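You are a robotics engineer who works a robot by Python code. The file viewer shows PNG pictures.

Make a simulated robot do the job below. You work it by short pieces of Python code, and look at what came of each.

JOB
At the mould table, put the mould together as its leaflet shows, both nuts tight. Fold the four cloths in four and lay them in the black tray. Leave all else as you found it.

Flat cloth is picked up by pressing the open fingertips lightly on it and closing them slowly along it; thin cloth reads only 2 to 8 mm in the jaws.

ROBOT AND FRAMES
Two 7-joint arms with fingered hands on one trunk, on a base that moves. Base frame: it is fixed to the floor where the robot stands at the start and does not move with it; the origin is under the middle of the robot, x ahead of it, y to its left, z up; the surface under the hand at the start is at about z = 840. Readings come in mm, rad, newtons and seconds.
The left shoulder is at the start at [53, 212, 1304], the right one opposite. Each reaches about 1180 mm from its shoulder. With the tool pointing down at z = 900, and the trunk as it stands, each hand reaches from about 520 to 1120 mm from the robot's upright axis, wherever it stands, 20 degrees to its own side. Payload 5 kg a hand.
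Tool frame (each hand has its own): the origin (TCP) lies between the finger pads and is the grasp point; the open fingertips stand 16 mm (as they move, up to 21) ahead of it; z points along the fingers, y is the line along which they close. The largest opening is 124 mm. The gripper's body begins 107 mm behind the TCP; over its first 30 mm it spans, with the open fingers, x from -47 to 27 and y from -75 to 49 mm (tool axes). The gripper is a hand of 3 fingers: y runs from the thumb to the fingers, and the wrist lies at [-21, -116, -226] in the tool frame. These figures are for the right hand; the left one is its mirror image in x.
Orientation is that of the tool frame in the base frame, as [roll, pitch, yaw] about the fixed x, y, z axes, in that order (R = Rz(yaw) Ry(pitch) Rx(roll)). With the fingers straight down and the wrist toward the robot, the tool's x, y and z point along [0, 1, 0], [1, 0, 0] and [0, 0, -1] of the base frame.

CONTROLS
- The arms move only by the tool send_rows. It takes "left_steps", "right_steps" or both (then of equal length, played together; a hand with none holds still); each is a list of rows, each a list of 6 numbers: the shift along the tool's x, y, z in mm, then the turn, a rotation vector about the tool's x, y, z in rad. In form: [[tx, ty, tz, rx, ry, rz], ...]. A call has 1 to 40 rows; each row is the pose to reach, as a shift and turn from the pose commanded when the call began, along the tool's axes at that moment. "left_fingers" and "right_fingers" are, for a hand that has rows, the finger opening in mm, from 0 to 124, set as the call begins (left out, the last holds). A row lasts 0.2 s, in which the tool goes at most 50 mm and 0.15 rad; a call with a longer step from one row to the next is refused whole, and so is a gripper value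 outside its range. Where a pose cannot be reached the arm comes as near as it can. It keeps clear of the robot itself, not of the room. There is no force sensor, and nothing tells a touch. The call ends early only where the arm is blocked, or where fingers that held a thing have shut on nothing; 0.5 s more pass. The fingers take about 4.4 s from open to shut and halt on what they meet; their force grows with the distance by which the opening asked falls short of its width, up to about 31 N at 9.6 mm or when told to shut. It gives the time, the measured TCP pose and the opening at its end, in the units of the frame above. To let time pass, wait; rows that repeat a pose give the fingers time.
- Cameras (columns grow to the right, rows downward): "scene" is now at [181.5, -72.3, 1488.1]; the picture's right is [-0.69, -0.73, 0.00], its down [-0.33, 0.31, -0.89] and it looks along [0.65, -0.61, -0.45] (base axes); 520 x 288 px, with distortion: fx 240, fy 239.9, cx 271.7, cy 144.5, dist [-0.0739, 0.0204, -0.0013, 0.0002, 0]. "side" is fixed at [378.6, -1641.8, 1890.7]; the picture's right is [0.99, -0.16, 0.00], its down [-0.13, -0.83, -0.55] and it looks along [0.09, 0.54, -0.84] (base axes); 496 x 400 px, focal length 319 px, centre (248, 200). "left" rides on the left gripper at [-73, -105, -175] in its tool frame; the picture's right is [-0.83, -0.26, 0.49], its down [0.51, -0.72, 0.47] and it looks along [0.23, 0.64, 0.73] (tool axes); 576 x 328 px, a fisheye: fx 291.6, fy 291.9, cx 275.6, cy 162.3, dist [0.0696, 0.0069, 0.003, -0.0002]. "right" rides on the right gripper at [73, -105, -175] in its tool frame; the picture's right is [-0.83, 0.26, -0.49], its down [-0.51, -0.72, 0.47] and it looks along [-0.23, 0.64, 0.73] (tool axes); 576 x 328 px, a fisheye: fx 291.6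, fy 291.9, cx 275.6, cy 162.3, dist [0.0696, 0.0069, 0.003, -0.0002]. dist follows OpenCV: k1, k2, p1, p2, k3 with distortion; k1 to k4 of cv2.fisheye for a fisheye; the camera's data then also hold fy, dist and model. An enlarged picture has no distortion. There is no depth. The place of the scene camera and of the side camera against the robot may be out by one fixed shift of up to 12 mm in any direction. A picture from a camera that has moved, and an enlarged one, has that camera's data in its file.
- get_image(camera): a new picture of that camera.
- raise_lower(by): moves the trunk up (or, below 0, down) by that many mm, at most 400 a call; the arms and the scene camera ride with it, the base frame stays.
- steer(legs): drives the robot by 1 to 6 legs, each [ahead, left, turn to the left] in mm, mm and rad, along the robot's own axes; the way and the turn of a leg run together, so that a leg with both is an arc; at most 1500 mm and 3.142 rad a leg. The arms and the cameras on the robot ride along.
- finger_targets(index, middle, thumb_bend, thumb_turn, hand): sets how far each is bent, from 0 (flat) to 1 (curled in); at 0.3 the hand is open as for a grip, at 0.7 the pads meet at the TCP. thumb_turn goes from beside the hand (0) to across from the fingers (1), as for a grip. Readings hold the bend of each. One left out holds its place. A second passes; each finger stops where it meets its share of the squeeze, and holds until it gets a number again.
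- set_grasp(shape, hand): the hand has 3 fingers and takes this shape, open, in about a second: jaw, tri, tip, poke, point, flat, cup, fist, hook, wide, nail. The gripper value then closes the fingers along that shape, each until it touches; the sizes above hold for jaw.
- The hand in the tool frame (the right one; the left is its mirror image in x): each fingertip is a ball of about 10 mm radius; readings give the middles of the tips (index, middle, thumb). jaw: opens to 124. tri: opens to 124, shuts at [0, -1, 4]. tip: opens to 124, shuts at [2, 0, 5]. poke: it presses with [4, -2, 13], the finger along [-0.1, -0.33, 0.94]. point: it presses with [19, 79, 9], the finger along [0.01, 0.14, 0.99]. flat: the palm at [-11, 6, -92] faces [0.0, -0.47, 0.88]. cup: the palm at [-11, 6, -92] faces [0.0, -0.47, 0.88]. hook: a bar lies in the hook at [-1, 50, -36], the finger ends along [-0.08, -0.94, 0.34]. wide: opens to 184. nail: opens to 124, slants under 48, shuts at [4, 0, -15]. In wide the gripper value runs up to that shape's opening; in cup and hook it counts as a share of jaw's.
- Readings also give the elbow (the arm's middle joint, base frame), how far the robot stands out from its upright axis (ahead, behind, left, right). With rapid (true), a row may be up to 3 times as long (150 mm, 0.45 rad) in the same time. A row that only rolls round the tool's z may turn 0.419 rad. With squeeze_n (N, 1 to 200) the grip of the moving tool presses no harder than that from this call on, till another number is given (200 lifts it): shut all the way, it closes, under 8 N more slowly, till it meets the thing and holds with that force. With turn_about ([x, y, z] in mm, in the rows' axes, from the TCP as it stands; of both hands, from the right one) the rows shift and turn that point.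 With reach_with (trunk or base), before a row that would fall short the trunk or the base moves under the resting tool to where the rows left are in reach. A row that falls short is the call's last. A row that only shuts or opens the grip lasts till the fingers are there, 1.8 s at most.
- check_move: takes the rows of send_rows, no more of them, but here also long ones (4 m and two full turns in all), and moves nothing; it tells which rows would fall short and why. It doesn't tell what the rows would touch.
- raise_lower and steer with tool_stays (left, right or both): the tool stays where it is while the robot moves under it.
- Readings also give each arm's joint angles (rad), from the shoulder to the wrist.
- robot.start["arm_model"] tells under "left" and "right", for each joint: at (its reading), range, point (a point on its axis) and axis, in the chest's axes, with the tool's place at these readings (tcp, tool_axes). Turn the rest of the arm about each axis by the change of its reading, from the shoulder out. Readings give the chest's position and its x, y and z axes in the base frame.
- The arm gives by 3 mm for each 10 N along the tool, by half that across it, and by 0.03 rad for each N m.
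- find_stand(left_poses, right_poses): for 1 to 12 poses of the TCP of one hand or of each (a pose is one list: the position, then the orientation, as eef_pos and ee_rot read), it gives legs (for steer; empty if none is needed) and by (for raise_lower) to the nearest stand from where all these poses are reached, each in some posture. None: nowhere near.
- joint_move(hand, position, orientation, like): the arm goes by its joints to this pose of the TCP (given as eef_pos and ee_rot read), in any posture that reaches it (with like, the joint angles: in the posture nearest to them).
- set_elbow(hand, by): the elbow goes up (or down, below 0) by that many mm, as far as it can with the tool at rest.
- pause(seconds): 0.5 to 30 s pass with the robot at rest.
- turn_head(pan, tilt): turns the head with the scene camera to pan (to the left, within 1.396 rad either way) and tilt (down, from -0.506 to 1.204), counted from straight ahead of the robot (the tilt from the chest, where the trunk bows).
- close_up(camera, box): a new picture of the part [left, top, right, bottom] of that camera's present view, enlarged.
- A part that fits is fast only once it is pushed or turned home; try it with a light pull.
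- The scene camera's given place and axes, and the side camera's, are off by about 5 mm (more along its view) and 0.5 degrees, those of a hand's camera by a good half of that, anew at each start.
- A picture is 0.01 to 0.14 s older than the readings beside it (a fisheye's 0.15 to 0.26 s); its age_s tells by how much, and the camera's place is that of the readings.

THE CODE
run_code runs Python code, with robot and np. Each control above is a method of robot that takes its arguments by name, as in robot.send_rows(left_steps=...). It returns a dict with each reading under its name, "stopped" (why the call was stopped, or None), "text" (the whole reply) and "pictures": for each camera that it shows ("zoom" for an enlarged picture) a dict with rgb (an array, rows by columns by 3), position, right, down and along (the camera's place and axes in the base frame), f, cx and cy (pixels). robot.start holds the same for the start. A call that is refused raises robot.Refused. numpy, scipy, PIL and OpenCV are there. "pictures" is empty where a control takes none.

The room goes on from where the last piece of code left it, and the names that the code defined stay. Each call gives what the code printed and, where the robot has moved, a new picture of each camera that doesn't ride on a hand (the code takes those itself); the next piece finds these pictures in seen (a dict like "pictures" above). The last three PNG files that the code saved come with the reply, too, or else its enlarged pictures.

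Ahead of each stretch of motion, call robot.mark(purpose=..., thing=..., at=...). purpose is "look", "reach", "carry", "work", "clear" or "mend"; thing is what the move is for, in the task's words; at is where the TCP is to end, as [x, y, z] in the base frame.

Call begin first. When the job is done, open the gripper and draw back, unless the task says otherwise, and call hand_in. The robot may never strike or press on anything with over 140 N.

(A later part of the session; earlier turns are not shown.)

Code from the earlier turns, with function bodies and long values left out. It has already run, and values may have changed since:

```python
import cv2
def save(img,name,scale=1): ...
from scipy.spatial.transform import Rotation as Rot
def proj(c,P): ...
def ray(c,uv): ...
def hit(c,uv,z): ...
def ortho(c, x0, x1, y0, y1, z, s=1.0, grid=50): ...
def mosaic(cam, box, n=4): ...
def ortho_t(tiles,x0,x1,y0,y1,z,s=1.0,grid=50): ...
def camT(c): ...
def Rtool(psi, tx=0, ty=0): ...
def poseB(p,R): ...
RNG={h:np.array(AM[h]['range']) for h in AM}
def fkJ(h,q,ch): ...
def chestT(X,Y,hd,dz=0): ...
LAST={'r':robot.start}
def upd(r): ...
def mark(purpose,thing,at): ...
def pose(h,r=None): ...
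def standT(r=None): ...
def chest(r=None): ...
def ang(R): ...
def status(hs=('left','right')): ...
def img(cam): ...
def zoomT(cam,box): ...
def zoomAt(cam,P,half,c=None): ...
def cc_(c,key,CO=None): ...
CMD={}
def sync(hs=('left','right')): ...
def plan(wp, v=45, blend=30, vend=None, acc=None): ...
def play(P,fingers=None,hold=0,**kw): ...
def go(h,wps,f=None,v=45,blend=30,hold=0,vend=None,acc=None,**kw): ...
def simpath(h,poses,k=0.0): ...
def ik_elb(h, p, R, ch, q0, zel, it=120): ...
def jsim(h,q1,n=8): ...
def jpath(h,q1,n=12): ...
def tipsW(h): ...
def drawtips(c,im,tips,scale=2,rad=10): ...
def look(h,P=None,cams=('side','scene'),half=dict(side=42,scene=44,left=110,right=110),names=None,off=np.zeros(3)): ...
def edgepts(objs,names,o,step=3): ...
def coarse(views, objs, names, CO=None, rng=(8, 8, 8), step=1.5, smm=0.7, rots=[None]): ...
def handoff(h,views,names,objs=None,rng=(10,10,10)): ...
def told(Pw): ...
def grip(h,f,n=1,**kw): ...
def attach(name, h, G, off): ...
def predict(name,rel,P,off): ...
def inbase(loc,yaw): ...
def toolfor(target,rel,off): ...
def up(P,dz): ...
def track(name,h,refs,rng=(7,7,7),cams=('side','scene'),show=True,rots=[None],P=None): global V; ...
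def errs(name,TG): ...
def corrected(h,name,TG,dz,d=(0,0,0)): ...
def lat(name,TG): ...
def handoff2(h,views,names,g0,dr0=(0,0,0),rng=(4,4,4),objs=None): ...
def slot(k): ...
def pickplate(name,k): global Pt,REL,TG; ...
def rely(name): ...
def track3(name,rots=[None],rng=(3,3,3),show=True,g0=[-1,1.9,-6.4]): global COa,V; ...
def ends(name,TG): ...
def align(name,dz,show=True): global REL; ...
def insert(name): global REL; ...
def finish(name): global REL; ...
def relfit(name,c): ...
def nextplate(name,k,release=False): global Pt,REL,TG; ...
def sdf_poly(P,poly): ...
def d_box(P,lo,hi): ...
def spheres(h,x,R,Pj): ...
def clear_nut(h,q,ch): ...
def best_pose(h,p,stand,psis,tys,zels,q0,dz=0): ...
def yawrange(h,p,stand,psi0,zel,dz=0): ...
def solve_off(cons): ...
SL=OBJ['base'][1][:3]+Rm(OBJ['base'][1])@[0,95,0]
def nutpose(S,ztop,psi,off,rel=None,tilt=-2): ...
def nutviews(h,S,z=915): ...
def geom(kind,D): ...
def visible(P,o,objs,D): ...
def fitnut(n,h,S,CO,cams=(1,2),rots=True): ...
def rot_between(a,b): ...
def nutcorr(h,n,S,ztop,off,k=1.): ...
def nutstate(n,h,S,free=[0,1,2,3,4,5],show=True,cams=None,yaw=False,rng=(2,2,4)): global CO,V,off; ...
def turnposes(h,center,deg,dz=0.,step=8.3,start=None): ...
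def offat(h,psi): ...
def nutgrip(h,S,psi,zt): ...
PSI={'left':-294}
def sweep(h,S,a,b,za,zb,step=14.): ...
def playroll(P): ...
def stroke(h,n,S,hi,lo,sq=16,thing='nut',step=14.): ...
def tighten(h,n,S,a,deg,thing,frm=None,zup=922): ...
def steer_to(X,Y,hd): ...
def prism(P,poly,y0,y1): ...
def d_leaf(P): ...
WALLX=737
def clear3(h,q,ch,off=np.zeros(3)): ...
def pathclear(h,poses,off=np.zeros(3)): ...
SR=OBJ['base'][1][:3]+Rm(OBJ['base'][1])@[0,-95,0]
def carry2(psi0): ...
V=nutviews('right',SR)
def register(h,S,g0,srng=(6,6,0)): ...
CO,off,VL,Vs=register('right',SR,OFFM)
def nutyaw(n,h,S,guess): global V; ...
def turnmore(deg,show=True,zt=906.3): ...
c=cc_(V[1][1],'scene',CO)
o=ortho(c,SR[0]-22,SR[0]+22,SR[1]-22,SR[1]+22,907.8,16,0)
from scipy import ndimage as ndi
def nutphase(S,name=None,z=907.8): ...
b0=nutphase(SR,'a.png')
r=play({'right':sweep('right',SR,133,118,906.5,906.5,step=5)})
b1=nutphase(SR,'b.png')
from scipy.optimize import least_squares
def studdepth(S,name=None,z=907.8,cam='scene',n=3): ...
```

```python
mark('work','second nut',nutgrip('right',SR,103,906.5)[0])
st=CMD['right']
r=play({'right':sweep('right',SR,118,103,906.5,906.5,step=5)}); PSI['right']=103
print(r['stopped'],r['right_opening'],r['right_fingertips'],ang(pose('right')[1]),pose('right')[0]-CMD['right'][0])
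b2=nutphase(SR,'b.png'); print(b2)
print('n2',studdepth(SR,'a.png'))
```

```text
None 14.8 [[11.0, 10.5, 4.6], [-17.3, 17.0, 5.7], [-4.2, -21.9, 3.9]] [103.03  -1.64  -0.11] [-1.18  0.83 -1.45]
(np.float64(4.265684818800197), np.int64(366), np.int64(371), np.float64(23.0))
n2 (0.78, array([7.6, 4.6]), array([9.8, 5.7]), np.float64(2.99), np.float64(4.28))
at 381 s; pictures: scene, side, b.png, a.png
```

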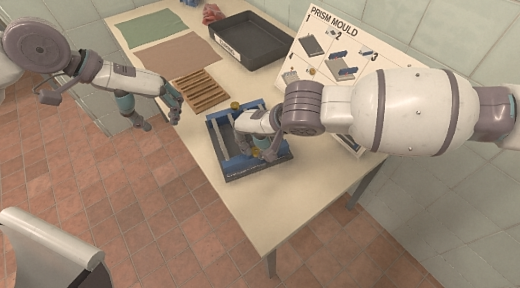

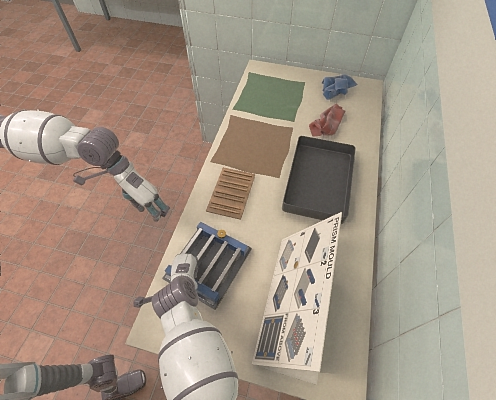

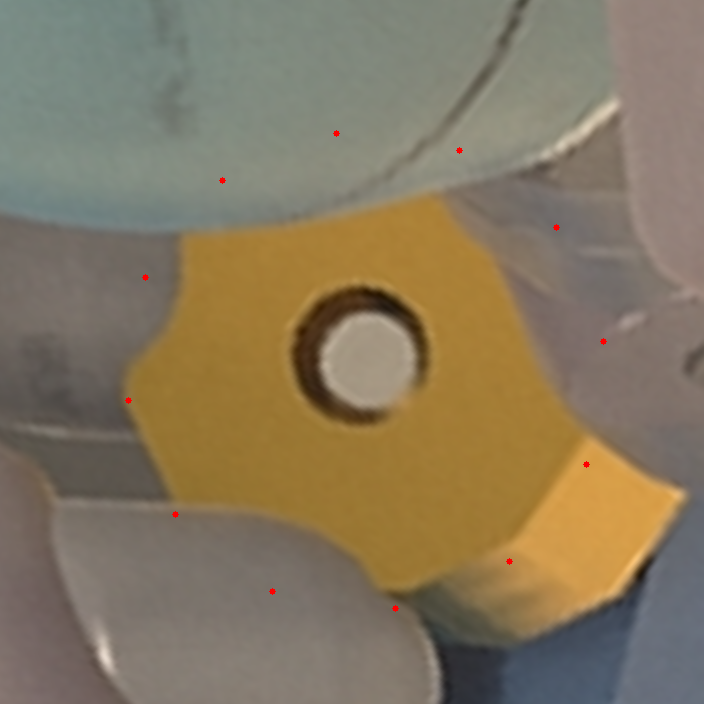

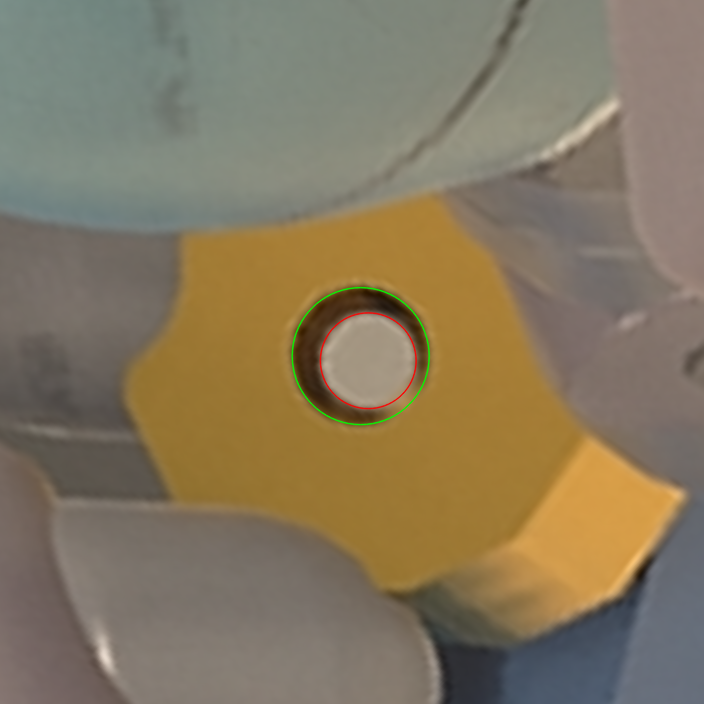

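```python
mark('work','second nut',nutgrip('right',SR,120,906.5)[0])
play({'right':[CMD['right']]},{'right':38})
r=playroll({'right':sweep('right',SR,103,143,906.5,906.5)}); PSI['right']=143; print(r['stopped'])
b0=nutphase(SR,'a.png'); print(b0)
r=play({'right':[CMD['right']]},{'right':0},squeeze_n=200); print('grip',r['right_opening'],r['right_fingertips'])
r=play({'right':sweep('right',SR,143,119,906.5,906.5,step=5)}); PSI['right']=119
print(r['stopped'],r['right_opening'],r['right_fingertips'],ang(pose('right')[1]),pose('right')[0]-CMD['right'][0])
b1=nutphase(SR,'b.png'); print(b1)
print('n2',studdepth(SR))
```

```text
None
(np.float64(37.381120127463184), np.int64(356), np.int64(355), np.float64(19.0))
grip 16.8 [[9.3, 13.2, 5.0], [-16.0, 16.1, 4.6], [0.1, -23.5, 3.0]]
None 12.0 [[7.9, 6.0, 3.0], [-15.0, 17.7, 7.0], [-2.2, -22.6, 2.2]] [119.25  -1.41  -0.11] [-4.77 -1.61 -1.38]
(np.float64(27.71784681710418), np.int64(356), np.int64(355), np.float64(20.0))
n2 (0.79, array([7.9, 4.4]), array([9.9, 5.7]), np.float64(2.99), np.float64(4.28))
at 388 s; pictures: scene, side, a.png, b.png
```

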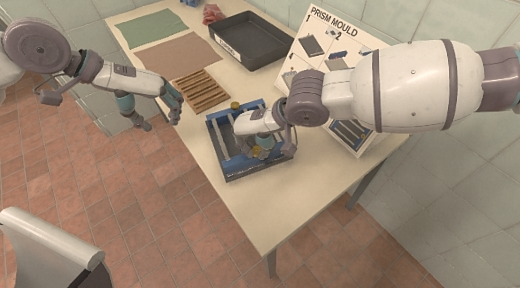

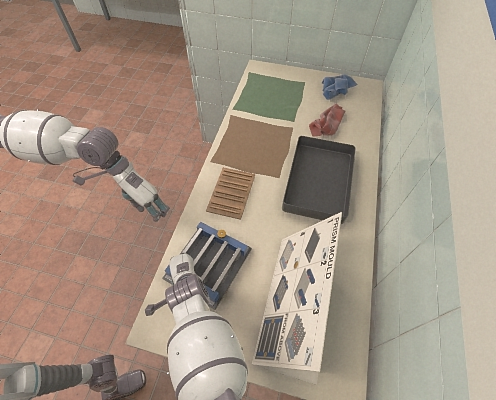

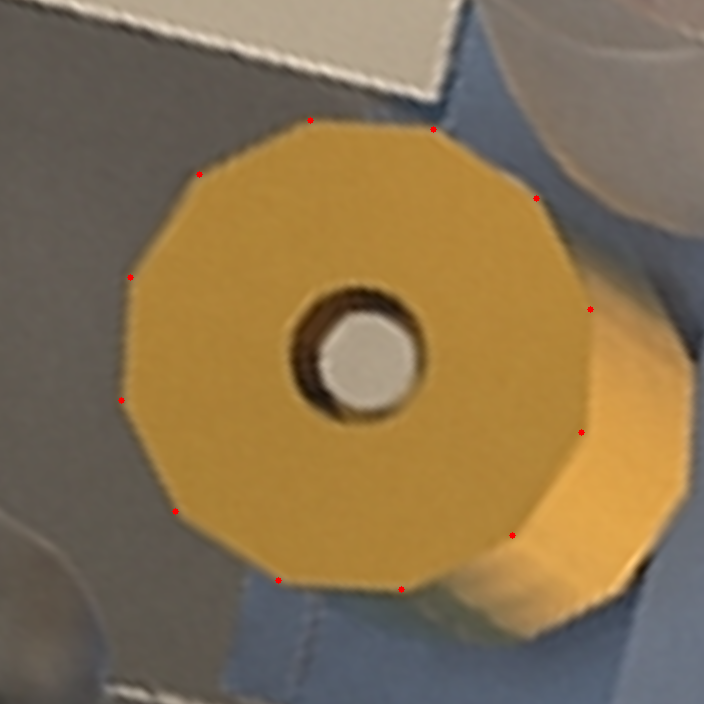

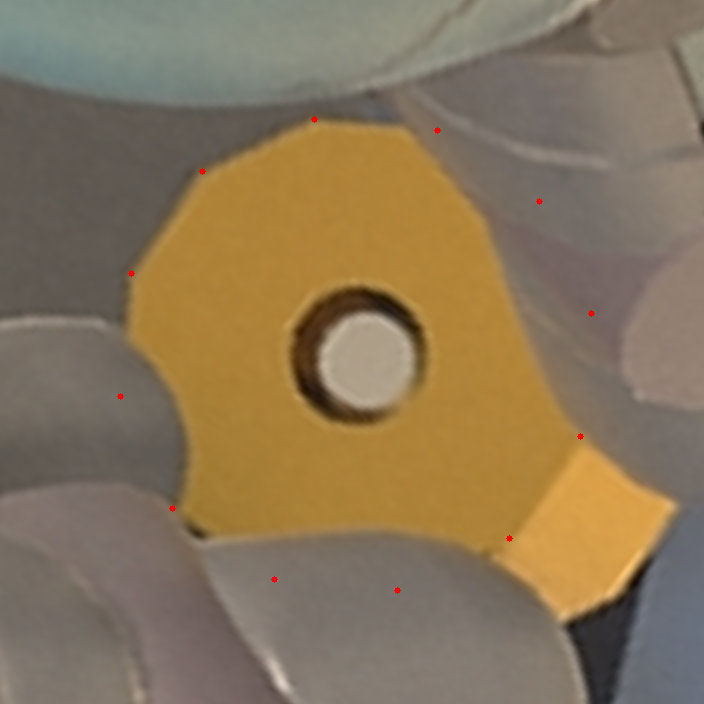

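```python
cs=cc_(img('side'),'side')
z=cc_(zoomT('side',[150,0,270,160]),'side'); print(z['rgb'].shape); save(z['rgb'],'a.png',1.5); ZW=z
T=[cc_(camT(t),'side') for t in mosaic('side',[200,55,390,225],n=6)]
print(len(T))
save(ortho_t(T,-20,720,-960,40,838,1.3,50),'b.png')
save(ortho_t(T,360,640,-540,40,850,2.6,50),'c.png')
```

```text
(400, 496, 3)
9
at 388 s; pictures: a.png, b.png, c.png
```

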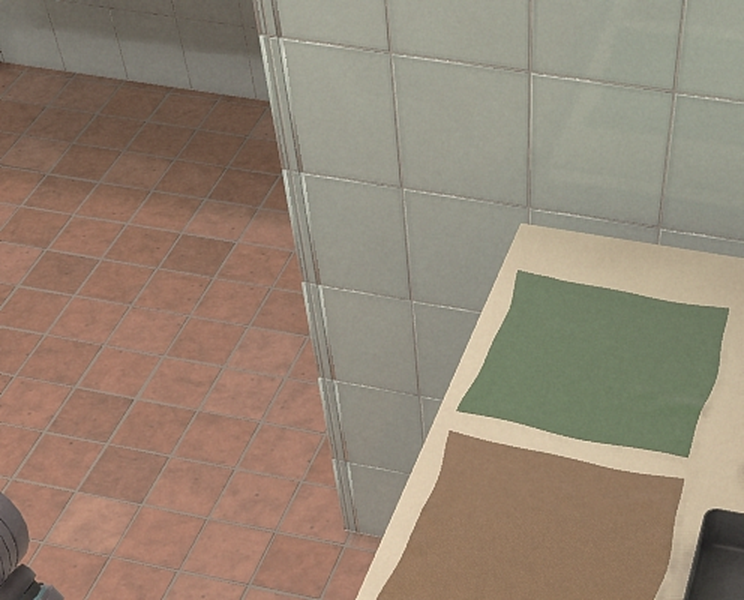

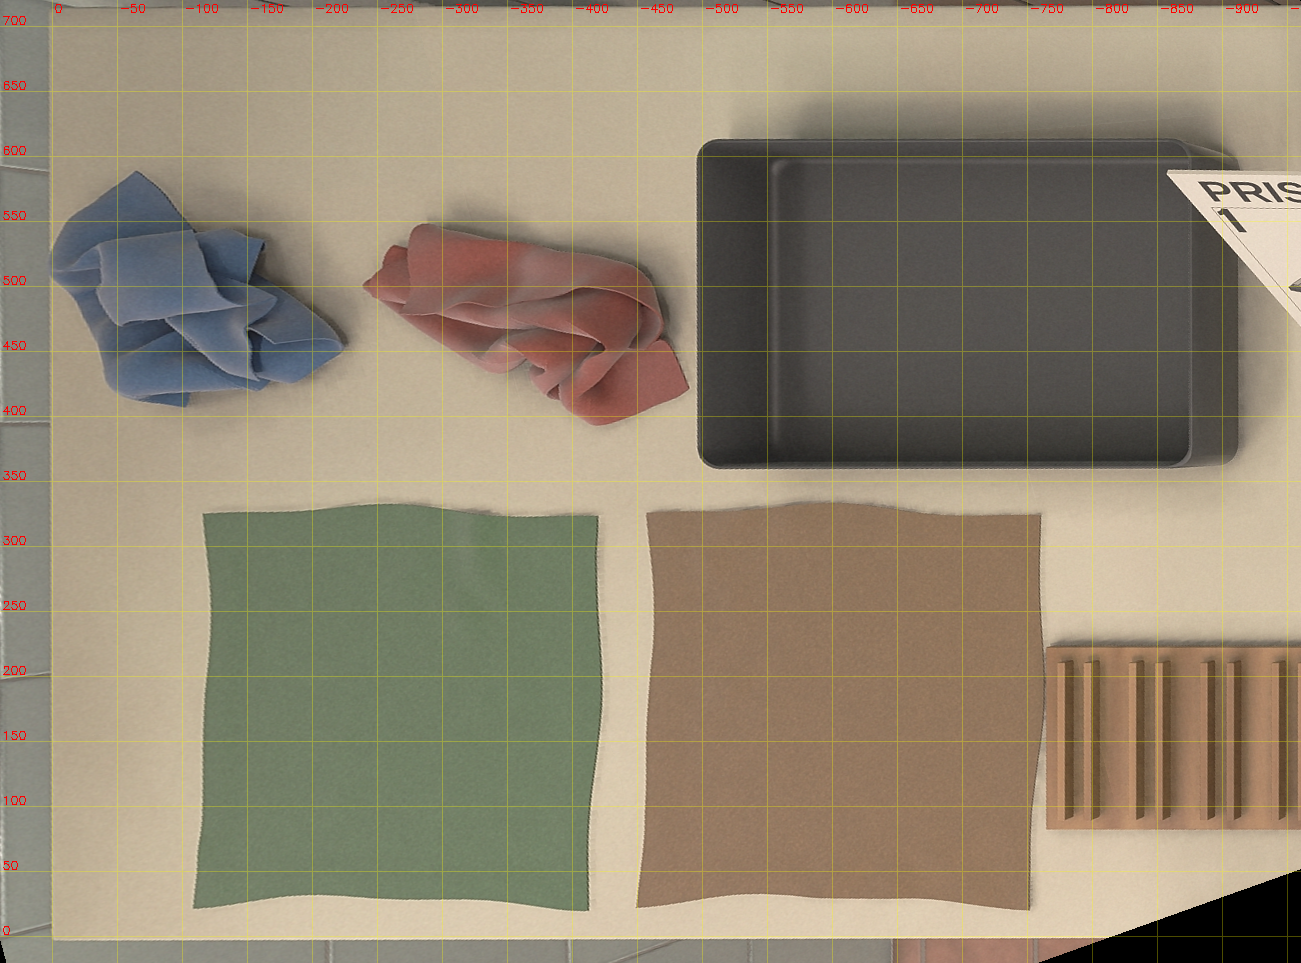

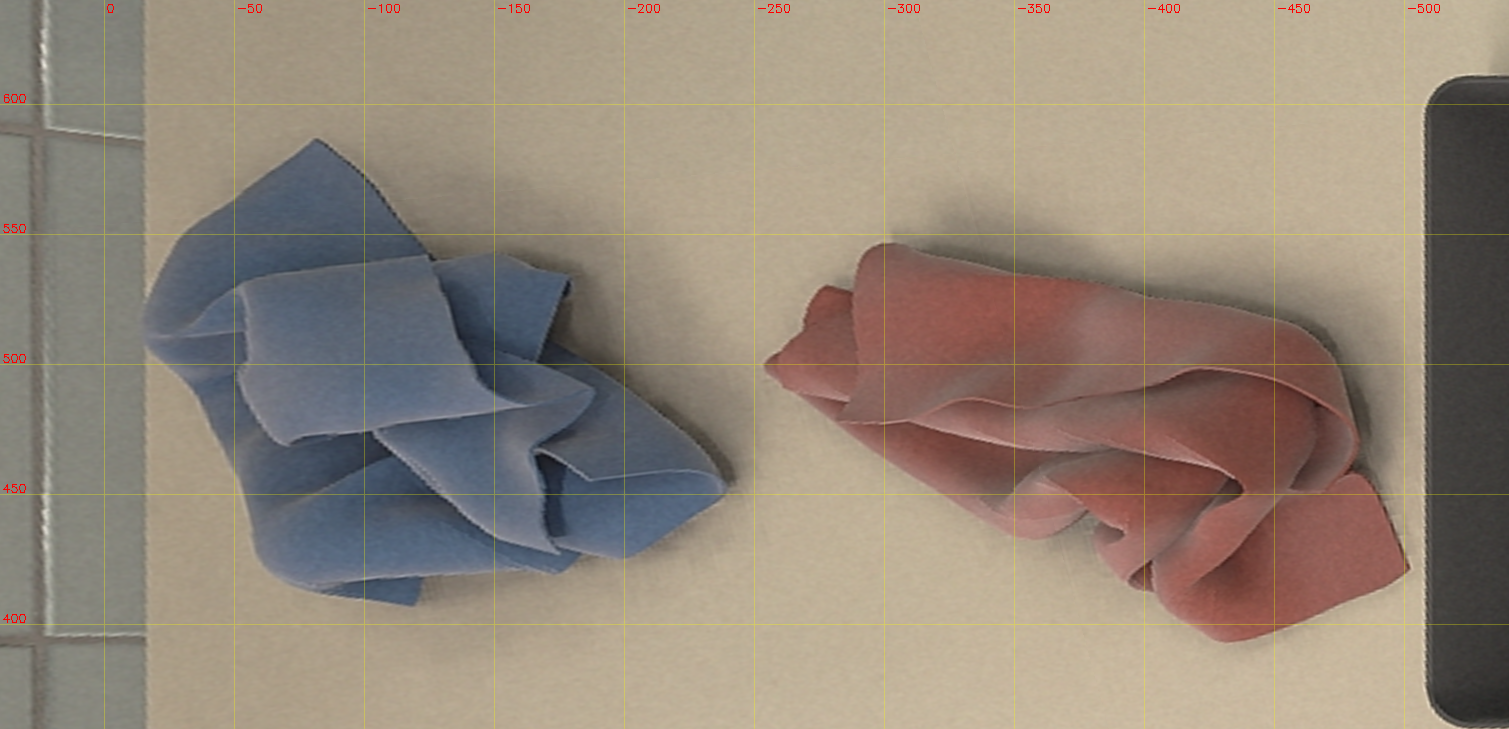

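```python
for uv in [(347,531),(383,535)]:
    print(hit(ZW,[np.array(uv)/1.5],0))
# vertical edge: ray through top of picture edge
for uv in [(259,0),(284,172),(303,283),(320,380)]:
    d=ray(ZW,[np.array(uv)/1.5])[0]; c=ZW['position']; t=(75-c[1])/d[1]; print(uv,(c+t*d).round())
print(LAST['r']['left_fingertips'],LAST['r']['left_opening'])
print({k:v for k,v in LAST['r'].items() if k not in('text','pictures')})
```

```text
[-404.05   80.47    0.  ]
[-326.02   89.37    0.  ]
(259, 0) [-401.   75. 1063.]
(284, 172) [-407.   75.  810.]
(303, 283) [-406.   75.  611.]
(320, 380) [-405.   75.  405.]
[[-8.2, 31.1, 5.1], [16.3, 30.9, 5.0], [-0.9, -32.3, 2.7]] 42.0
{'stopped': None, 'time': 387.7, 'left_eef_pos': [147.9, -1080.6, 1020.3], 'left_ee_rot': [3.14, 0.0, 0.93], 'left_opening': 42.0, 'left_shape': 'jaw', 'left_bend': [0.56, 0.56, 0.56, 1.0], 'left_fingertips': [[-8.2, 31.1, 5.1], [16.3, 30.9, 5.0], [-0.9, -32.3, 2.7]], 'left_joint angles': [2.288, 1.838, -2.009, 2.304, 1.662, -0.946, -0.379], 'left_elbow': [-360.2, -882.0, 1255.0], 'right_eef_pos': [237.5, -1290.3, 909.2], 'right_ee_rot': [3.117, 0.002, -3.051], 'right_opening': 12.0, 'right_shape': 'jaw', 'right_bend': [0.71, 0.64, 0.62, 1.0], 'right_fingertips': [[7.9, 6.0, 3.0], [-15.0, 17.7, 7.0], [-2.2, -22.6, 2.2]], 'right_joint angles': [1.955, 0.351, -1.976, 1.986, 1.237, -0.543, 0.272], 'right_elbow': [333.9, -1815.0, 1297.3], "right joints allow a turn about the tool's z of": [2.618, -3.142], 'trunk travel left (down, up)': [-491.0, 73.0], 'robot x, y, heading': [-227.6, -1552.1, 0.152], 'stands out': [620.0, 260.0, 770.0, 430.0], 'chest position': [-194.0, -1546.5, 1309.4], 'chest axes': [[0.9236, 0.1415, -0.3563], [-0.1515, 0.9885, -0.0001], [0.3522, 0.054, 0.9344]], 'head pan, tilt': [0.349, 0.949]}
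at 388 s; pictures: none, as the robot has not moved
```

```python
def marg(h,q): lo,hi=RNG[h].T; return np.minimum(q-lo,hi-q)
def scan(h,p,R,ch,zs=(900,950,1000,1050,1100,1200)):
    q0=np.array([1.0,0.6,-1.0,2.0,0.6,-1.2,-0.2])
    for ze in zs:
        q,e,P=ik_elb(h,np.array(p,float),R,ch,q0,ze)
        print('  ',ze,'err',round(e,1),'q',q.round(2),'marg',marg(h,q).min().round(2),'elb',P[3].round())
ch=chestT(-450,-680,8)
for nm,h,p,R in [('brownL','left',(172,-487,858),Rtool(0)),('brownR','right',(172,-725,855),Rtool(0)),('greenL','left',(175,-150,858),Rtool(0)),('greenR','right',(175,-385,855),Rtool(0)),('layL','left',(90,-487,865),Rtool(0,35)),('blue','left',(500,-100,870),Rtool(20)),('high','left',(150,-450,1250),Rtool(0,30))]:
    print(nm); scan(h,p,R,ch)
print(Rtool(0,35))
```

```text
brownL
   900 err 0.0 q [ 0.69  0.46 -0.53  2.08  0.27 -1.52  0.55] marg 0.43 elb [-282. -246.  900.]
   950 err 0.0 q [ 0.81  0.61 -0.72  2.08  0.36 -1.46  0.73] marg 0.43 elb [-259. -184.  950.]
   1000 err 0.0 q [ 0.95  0.71 -0.9   2.08  0.42 -1.4   0.89] marg 0.43 elb [-235. -143. 1000.]
   1050 err 0.0 q [ 1.11  0.78 -1.1   2.08  0.47 -1.33  1.02] marg 0.43 elb [-212. -115. 1050.]
   1100 err 0.0 q [ 1.28  0.83 -1.31  2.08  0.5  -1.27  1.15] marg 0.43 elb [-189.  -97. 1100.]
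   1200 err 0.0 q [ 1.64  0.84 -1.75  2.08  0.55 -1.14  1.39] marg 0.43 elb [-143.  -87. 1200.]
brownR
   900 err 0.0 q [ 0.64  0.5  -0.57  2.17  0.13 -1.65  0.83] marg 0.35 elb [ -187. -1070.   900.]
   950 err 0.0 q [ 0.78  0.64 -0.75  2.17  0.22 -1.61  1.02] marg 0.35 elb [ -145. -1119.   950.]
   1000 err 0.0 q [ 0.92  0.74 -0.94  2.17  0.3  -1.57  1.18] marg 0.35 elb [ -108. -1150.  1000.]
   1050 err 0.0 q [ 1.09  0.81 -1.14  2.17  0.36 -1.52  1.32] marg 0.35 elb [  -76. -1168.  1050.]
   1100 err 0.0 q [ 1.27  0.85 -1.35  2.17  0.42 -1.47  1.44] marg 0.35 elb [  -46. -1177.  1100.]
   1200 err 0.0 q [ 1.64  0.85 -1.79  2.17  0.5  -1.35  1.68] marg 0.35 elb [    5. -1170.  1200.]
greenL
   900 err 0.0 q [ 0.57  0.48  0.17  1.81  0.6  -1.43 -0.17] marg 0.57 elb [-334. -220.  900.]
   950 err 0.0 q [ 0.55  0.7   0.    1.81  0.73 -1.29  0.02] marg 0.71 elb [-363. -144.  950.]
   1000 err 0.0 q [ 0.57  0.85 -0.15  1.81  0.81 -1.17  0.15] marg 0.71 elb [-375.  -95. 1000.]
   1050 err 0.0 q [ 0.62  0.99 -0.31  1.81  0.87 -1.06  0.26] marg 0.71 elb [-377.  -58. 1050.]
   1100 err 0.0 q [ 0.72  1.11 -0.51  1.81  0.91 -0.96  0.36] marg 0.71 elb [-373.  -31. 1100.]
   1200 err 0.0 q [ 1.21  1.27 -1.18  1.81  0.96 -0.75  0.57] marg 0.71 elb [-348.   -0. 1200.]
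greenR
   900 err 0.0 q [ 0.85 -0.13 -0.83  1.66 -0.26 -1.71  0.91] marg 0.27 elb [-136. -761.  900.]
   950 err 0.0 q [ 1.07  0.02 -1.08  1.66  0.03 -1.74  1.19] marg 0.26 elb [ -47. -816.  950.]
   1000 err 0.0 q [ 1.22  0.09 -1.26  1.66  0.21 -1.72  1.38] marg 0.29 elb [   4. -839. 1000.]
   1050 err 0.0 q [ 1.36  0.12 -1.42  1.66  0.36 -1.68  1.53] marg 0.33 elb [  41. -848. 1050.]
   1100 err 0.0 q [ 1.49  0.13 -1.56  1.66  0.49 -1.62  1.65] marg 0.39 elb [  69. -849. 1100.]
   1200 err 0.0 q [ 1.73  0.1  -1.83  1.66  0.7  -1.47  1.87] marg 0.5 elb [ 101. -831. 1200.]
layL
   900 err 37.9 q [ 0.84  0.4  -0.54  1.94  0.64 -2.    0.58] marg 0.01 elb [-217. -262.  920.]
   950 err 0.0 q [ 0.91  0.49 -0.65  1.94  0.76 -1.99  0.69] marg 0.02 elb [-206. -222.  950.]
   1000 err 0.0 q [ 1.03  0.61 -0.84  1.94  0.9  -1.86  0.81] marg 0.15 elb [-189. -175. 1000.]
   1050 err 0.0 q [ 1.17  0.69 -1.03  1.94  1.01 -1.74  0.89] marg 0.27 elb [-172. -143. 1050.]
   1100 err 0.0 q [ 1.32  0.75 -1.23  1.94  1.1  -1.62  0.96] marg 0.39 elb [-154. -122. 1100.]
   1200 err 0.0 q [ 1.65  0.78 -1.63  1.94  1.25 -1.39  1.06] marg 0.57 elb [-120. -106. 1200.]
blue
   900 err 0.0 q [ 1.4   0.23  0.13  0.59  0.04 -1.   -0.06] marg 0.55 elb [ -24. -292. 1100.]
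   950 err 0.0 q [ 1.4   0.23  0.13  0.59  0.04 -1.   -0.06] marg 0.55 elb [ -24. -292. 1100.]
   1000 err 0.0 q [ 1.4   0.23  0.12  0.59  0.04 -1.   -0.06] marg 0.55 elb [ -24. -292. 1100.]
   1050 err 0.0 q [ 1.4   0.23  0.12  0.59  0.05 -1.   -0.06] marg 0.55 elb [ -24. -291. 1100.]
   1100 err 0.0 q [ 1.4   0.25  0.04  0.59  0.11 -1.   -0.03] marg 0.55 elb [ -27. -284. 1100.]
   1200 err 0.0 q [ 1.69  0.54 -1.55  0.59  1.31 -0.72  0.39] marg 0.55 elb [ -40. -193. 1200.]
high
   900 err 24.9 q [ 1.8   0.68 -0.96  1.83  1.49 -2.    0.93] marg 0.01 elb [ -76. -133. 1275.]
   950 err 24.9 q [ 1.8   0.68 -0.96  1.83  1.49 -2.    0.93] marg 0.01 elb [ -76. -133. 1275.]
   1000 err 24.9 q [ 1.8   0.68 -0.96  1.83  1.49 -2.    0.93] marg 0.01 elb [ -76. -133. 1275.]
   1050 err 24.9 q [ 1.8   0.68 -0.96  1.83  1.49 -2.    0.93] marg 0.01 elb [ -76. -133. 1275.]
   1100 err 24.9 q [ 1.8   0.68 -0.96  1.83  1.49 -2.    0.93] marg 0.01 elb [ -76. -133. 1275.]
   1200 err 24.9 q [ 1.8   0.68 -0.96  1.83  1.49 -2.    0.93] marg 0.01 elb [ -76. -133. 1275.]
[[ 0.    0.82 -0.57]
 [ 1.    0.    0.  ]
 [ 0.   -0.57 -0.82]]
at 388 s; pictures: none, as the robot has not moved
```

```python
ST=(-450,-660,8)
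def reloc(P,a,b):
    # pose P as seen at stand a -> same robot-relative pose at stand b
    Rz=Rot.from_euler('z',b[2]-a[2],degrees=True).as_matrix(); return (np.array([b[0],b[1],0])+Rz@(np.array(P[0],float)-[a[0],a[1],0]),Rz@P[1])
now=standT()
RL=((120,-470,1010),Rtool(0,-8)); RR=((120,-740,1010),Rtool(0,-8))
rl=reloc(RL,ST,now); rr=reloc(RR,ST,now); print(rl[0],rr[0])
qL,e,P=ik_elb('left',rl[0],rl[1],chest(),[1.0,0.6,-1.0,2.0,0.6,-1.2,0.5],1060); print(qL,e,P[3])
jsim('left',qL)
PR=plan({'right':[up(CMD['right'],45),(np.array([215,-1390,1000.]),Rtool(85,-4)),rr]},v=42)
o=simpath('right',PR['right']); print(len(o),o[-1][0],o[-1][2][3],min(marg('right',q).min() for q,e,P in o))
print(pathclear('right',PR['right'],np.array([2,8,-3.])))
```

```text
[  250.02 -1308.08  1010.  ] [  363.14 -1553.24  1010.  ]
[ 1.11  0.81 -0.88  2.38  0.49 -1.58  1.01] 3.733624795316824e-13 [ -221.92 -1099.97  1060.  ]
[  -37. -1136.  1020.] [-13.  -0.   0.] tipz 1015 elb [ -583. -1163.  1255.] wr [ -146. -1090.  1246.]
[  -20. -1129.  1019.] [-12.  10.   4.] tipz 1008 elb [ -535. -1121.  1288.] wr [  -93. -1110.  1262.]
[   16. -1133.  1016.] [-12.  16.   9.] tipz 1001 elb [ -476. -1085.  1299.] wr [  -38. -1143.  1264.]
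[   64. -1152.  1011.] [-10.  17.  14.] tipz 995 elb [ -412. -1058.  1286.] wr [   12. -1184.  1258.]
[  118. -1185.  1005.] [-2. 13. 17.] tipz 991 elb [ -349. -1044.  1251.] wr [   53. -1231.  1246.]
[  171. -1229.  1001.] [ 4.  6. 16.] tipz 991 elb [ -294. -1046.  1198.] wr [   82. -1277.  1234.]
[  216. -1273.  1003.] [12. -2. 10.] tipz 998 elb [ -251. -1064.  1132.] wr [  100. -1319.  1225.]
[  250. -1308.  1010.] [25. -8.  0.] tipz 1003 elb [ -222. -1100.  1060.] wr [  109. -1350.  1217.]
16 [ 1.89  0.99 -1.78  2.48  0.58 -1.53  1.72] [  421.09 -2032.77  1282.59] 0.028706877503144046
([(192, 241), (203, 239), (212, 232), (224, 227), (233, 223), (220, 223), (204, 224), (186, 226), (168, 228), (150, 232), (133, 236), (116, 240), (103, 243), (96, 247), (96, 250), (97, 252)], np.float64(0.0), array([  421., -2033.,  1283.]))
at 388 s; pictures: none, as the robot has not moved
```

```python
tg=(np.array([160,-1315,975.]),Rtool(105,-3))
mark('clear','second nut',tg[0])
r=play({'right':[CMD['right']]},{'right':42})
r=go('right',[up(CMD['right'],35),tg],f=70,v=35); print(r['stopped'],r['right_fingertips'])
RL=((140,-470,985),Rtool(0,-10)); RR=((140,-735,985),Rtool(0,-10))
now=standT(); rl=reloc(RL,ST,now); rr=reloc(RR,ST,now); print(rl[0],rr[0])
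qR,e,P=ik_elb('right',rr[0],rr[1],chest(),[1.0,0.6,-1.0,2.0,0.6,-1.2,0.9],1060); print(qR,e,P[3])
jsim('right',qR)
q0=np.array(LAST['r']['right_joint angles']); print([clear3('right',q0+(qR-q0)*t,chest(),np.array([2,8,-3.])) for t in np.linspace(0,1,9)])
qL,e,P=ik_elb('left',rl[0],rl[1],chest(),[1.0,0.6,-1.0,2.0,0.6,-1.2,0.5],1060); print(qL,e,P[3])
q0=np.array(LAST['r']['left_joint angles']); print([clear3('left',q0+(qL-q0)*t,chest(),np.array([-2,3,-8.])) for t in np.linspace(0,1,9)])
c=cc_(img('scene'),'scene'); save(zoomAt('scene',np.array([163,-1187,880.]),75,c)['rgb'],'a.png',2)
save(zoomAt('side',np.array([163,-1187,880.]),62,cs)['rgb'],'b.png',2)
```

```text
None [[8.8, 44.0, 5.3], [-16.2, 44.2, 5.1], [-0.7, -46.2, 2.5]]
[  268.27 -1299.66   985.  ] [  379.3  -1540.28   985.  ]
[ 1.05  0.87 -0.93  2.44  0.32 -1.71  1.25] 6.633766243100708e-13 [  350.11 -2036.32  1060.  ]
[  158. -1314.   974.] [105.  -3.  -0.] tipz 969 elb [  445. -1789.  1312.] wr [  211. -1431.  1194.]
[  165. -1322.   978.] [98. -4.  1.] tipz 972 elb [  447. -1815.  1259.] wr [  207. -1448.  1194.]
[  185. -1334.   981.] [89. -5.  1.] tipz 975 elb [  442. -1846.  1210.] wr [  208. -1469.  1195.]
[  216. -1353.   984.] [78. -6.  2.] tipz 977 elb [  432. -1880.  1166.] wr [  215. -1494.  1196.]
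[  255. -1382.   985.] [67. -7.  2.] tipz 977 elb [  417. -1917.  1129.] wr [  224. -1523.  1194.]
[  298. -1423.   984.] [53. -7.  1.] tipz 976 elb [  397. -1956.  1098.] wr [  234. -1555.  1192.]
[  341. -1476.   984.] [39. -8.  1.] tipz 974 elb [  375. -1996.  1075.] wr [  243. -1589.  1189.]
[  379. -1540.   985.] [ 25. -10.   0.] tipz 975 elb [  350. -2036.  1060.] wr [  249. -1624.  1187.]
[(218, 228), (219, 226), (222, 229), (210, 237), (178, 248), (142, 263), (104, 281), (69, 301), (71, 292)]
[ 1.11  0.82 -0.94  2.33  0.42 -1.49  1.03] 3.162062605297164e-13 [ -225.63 -1098.33  1060.  ]
[(406, 703), (382, 682), (349, 650), (309, 608), (264, 561), (221, 513), (184, 469), (156, 435), (140, 412)]
at 391 s; pictures: scene, side, a.png, b.png
```

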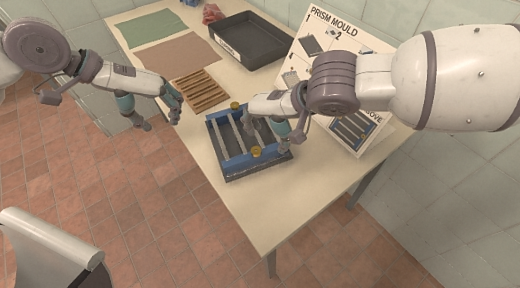

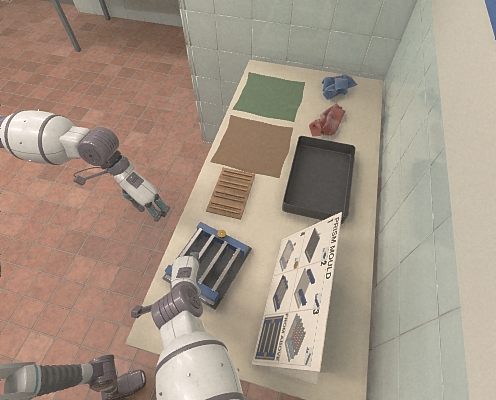

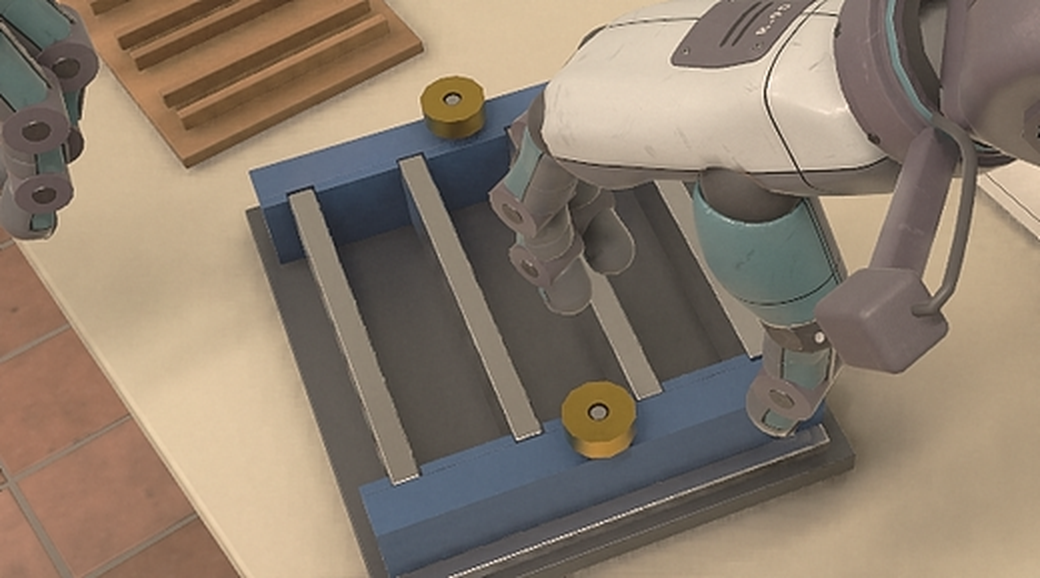

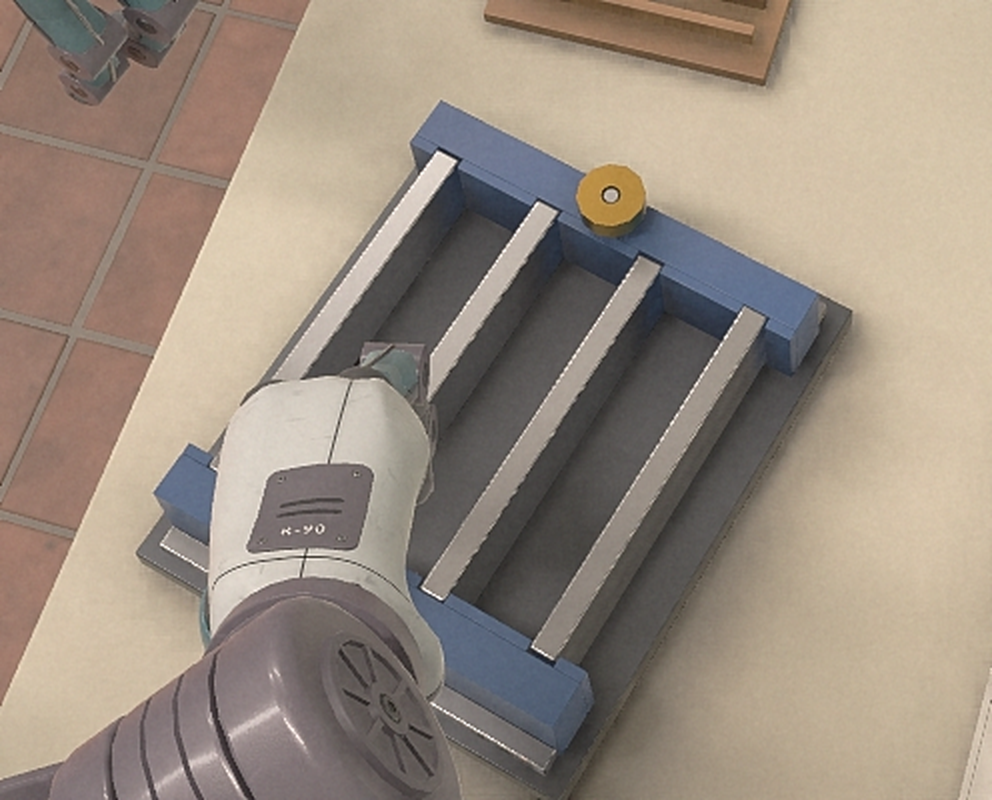

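```python
ST=(-500,-660,8)
RL=((115,-470,985),Rtool(0,-10)); RR=((115,-735,985),Rtool(0,-10))
now=standT(); rl=reloc(RL,ST,now); rr=reloc(RR,ST,now); print(rl[0],rr[0])
qR,e,P=ik_elb('right',rr[0],rr[1],chest(),[1.0,0.6,-1.0,2.0,0.6,-1.2,0.9],1060); print(qR,e,P[3])
qL,e,P=ik_elb('left',rl[0],rl[1],chest(),[1.0,0.6,-1.0,2.0,0.6,-1.2,0.5],1050); print(qL,e,P[3])
def legpath(s,leg,n=8):
    out=[]
    for t in np.linspace(0,1,n+1)[1:]:
        th=leg[2]*t
        Vm=np.eye(2) if abs(th)<1e-6 else np.array([[np.sin(th),-(1-np.cos(th))],[1-np.cos(th),np.sin(th)]])/th
        d=Vm@np.array(leg[:2])*t; a=np.radians(s[2])
        out.append((s[0]+d[0]*np.cos(a)-d[1]*np.sin(a),s[1]+d[0]*np.sin(a)+d[1]*np.cos(a),s[2]+np.degrees(th)))
    return out
def leg_between(a,b):
    d=Rot.from_euler('z',-a[2],degrees=True).apply([b[0]-a[0],b[1]-a[1],0])[:2]; th=np.radians(b[2]-a[2])
    if abs(th)>1e-3: d=np.linalg.solve(np.array([[np.sin(th),-(1-np.cos(th))],[1-np.cos(th),np.sin(th)]])/th,d)
    return [float(d[0]),float(d[1]),float(th)]
def d_left(S):  # clearance to the left wall (Y>80, X>-404)
    dx=np.maximum(-404-S[:,0],0); dy=np.maximum(80-S[:,1],0); return (np.hypot(dx,dy)-S[:,3]).min()
def clr(h,q,ch,off=np.zeros(3)):
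    x,R,Pj,J=fkJ(h,q,ch); S=spheres(h,x,R,Pj); S[:,:3]+=off
    m=(S[:,0]>-S[:,3])
    return dict(leaf=round((d_leaf(S[:,:3])-S[:,3]).min()),back=round((WALLX-S[:,0]-S[:,3]).min()),left=round(d_left(S)),table=round((S[m,2]-S[m,3]-838).min()) if m.any() else 999)
leg=leg_between(now,ST); print(leg)
for s in [now]+legpath(now,leg,10):
    ch=chestT(*s); print(np.round(s),clr('right',qR,ch),clr('left',qL,ch)['left'],fkJ('right',qR,ch)[0].round())
q0=np.array(LAST['r']['right_joint angles']); print([clear3('right',q0+(qR-q0)*t,chest(),np.array([2,8,-3.]))[0] for t in np.linspace(0,1,9)])
```

```text
[  290.97 -1289.18   985.  ] [  402.  -1529.8   985. ]
[ 1.07  0.86 -0.91  2.38  0.33 -1.68  1.22] 4.630888349115507e-13 [  352.77 -2030.24  1060.  ]
[ 1.1   0.78 -0.91  2.27  0.43 -1.48  0.98] 2.4719085926832843e-14 [ -211.26 -1105.73  1050.  ]
[76.98947159280371, 1110.37743208855, -0.43229987787028934]
[ -188. -1719.    33.] {'leaf': 57, 'back': 268, 'left': 1569, 'table': 157} 1122 [  406. -1528.   990.]
[ -239. -1621.    30.] {'leaf': 60, 'back': 311, 'left': 1497, 'table': 157} 1023 [  362. -1455.   990.]
[ -287. -1520.    28.] {'leaf': 95, 'back': 352, 'left': 1416, 'table': 157} 923 [  322. -1381.   990.]
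[ -329. -1417.    25.] {'leaf': 127, 'back': 389, 'left': 1333, 'table': 157} 823 [  284. -1304.   990.]
[ -368. -1313.    23.] {'leaf': 156, 'back': 423, 'left': 1248, 'table': 157} 721 [  250. -1226.   990.]
[ -401. -1207.    20.] {'leaf': 182, 'back': 453, 'left': 1163, 'table': 157} 620 [  220. -1147.   990.]
[ -431. -1099.    18.] {'leaf': 206, 'back': 480, 'left': 1076, 'table': 157} 518 [  192. -1067.   990.]
[-455. -991.   15.] {'leaf': 230, 'back': 504, 'left': 988, 'table': 157} 416 [ 169. -985.  990.]
[-475. -881.   13.] {'leaf': 270, 'back': 524, 'left': 899, 'table': 157} 314 [ 149. -902.  990.]
[-490. -771.   10.] {'leaf': 323, 'back': 540, 'left': 810, 'table': 157} 212 [ 132. -819.  990.]
[-500. -660.    8.] {'leaf': 385, 'back': 553, 'left': 720, 'table': 157} 111 [ 119. -735.  990.]
[218, 217, 219, 205, 171, 132, 91, 52, 50]
at 391 s; pictures: none, as the robot has not moved
```

```python
def jmove(h,P,q):
    pb=poseB(*P); r=upd(robot.joint_move(hand=h,position=[float(x) for x in pb[:3]],orientation=[float(x) for x in pb[3:]],like=[float(x) for x in q]))
    if r.get('stopped'): sync([h])
    else: CMD[h]=(np.array(P[0],float),P[1])
    return r
mark('reach','brown cloth',RR[0])
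r=jmove('right',rr,qR); assert not r['stopped']
mark('reach','brown cloth',RL[0])
r=jmove('left',rl,qL); assert not r['stopped']
status()
```

```text
t 399.6 stand [ -187.85 -1719.36    32.77] chest [ -158.34 -1699.84  1309.1 ]
left [  290.15 -1288.56   985.  ] [ 24.53 -10.     0.  ] open 42.0 jaw q [ 1.07  0.77 -0.87  2.28  0.42 -1.49  0.95] elb [ -213. -1112.  1040.]
right [  402.14 -1530.08   985.1 ] [ 24.82 -10.12  -0.11] open 67.2 jaw q [ 1.03  0.84 -0.88  2.38  0.32 -1.69  1.19] elb [  347. -2028.  1049.]
at 400 s; pictures: scene, side
```

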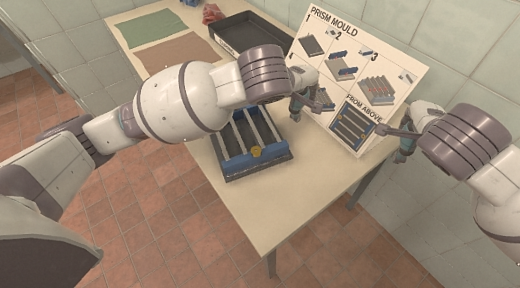

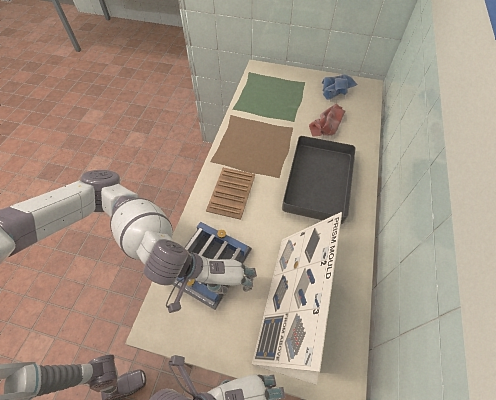

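```python
mark('reach','brown cloth',RR[0])
r=upd(robot.steer(legs=[steer_to(*ST)])); sync(); print(r['stopped'])
r=upd(robot.turn_head(pan=0.05,tilt=0.5))
status()
```

```text
None
t 410.4 stand [-485.88 -702.09    7.85] chest [-450.42 -696.88 1308.9 ]
left [ 129.08 -512.06  984.9 ] [ -0.22 -10.     0.11] open 42.0 jaw q [ 1.07  0.77 -0.87  2.28  0.42 -1.49  0.95] elb [-253. -141. 1040.]
right [ 129.3 -778.2  985.2] [  0.06 -10.12  -0.06] open 67.2 jaw q [ 1.03  0.84 -0.88  2.38  0.32 -1.69  1.19] elb [ -129. -1207.  1049.]
at 410 s; pictures: scene, side
```

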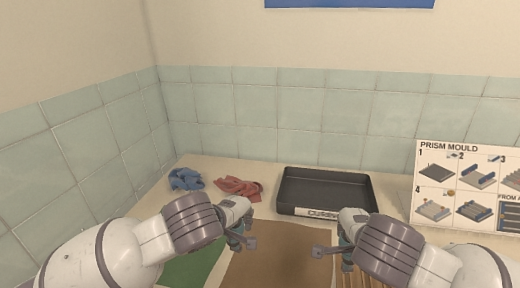

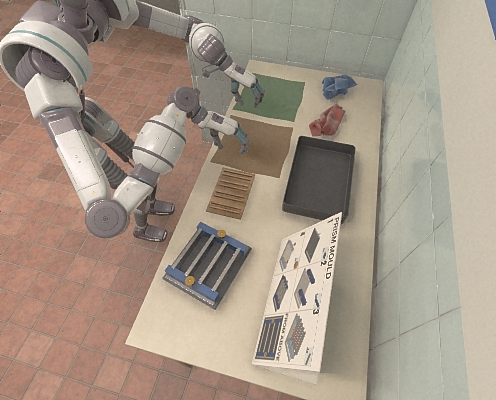

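```python
r=upd(robot.turn_head(pan=0.05,tilt=0.82))
c=cc_(img('scene'),'scene'); print(c['position'],c['along'])
T=[cc_(camT(t),'scene') for t in mosaic('scene',[130,60,420,260],n=4)]
save(ortho_t(T,-20,720,-1020,40,838,1.2,50),'a.png')
T2=[cc_(camT(t),'side') for t in mosaic('side',[190,55,390,225],n=4)]
save(ortho_t(T2,-20,720,-1020,40,838,1.2,50),'b.png')
```

```text
[-289.92 -680.25 1455.6 ] [ 0.67  0.14 -0.73]
at 412 s; pictures: scene, side, a.png, b.png
```

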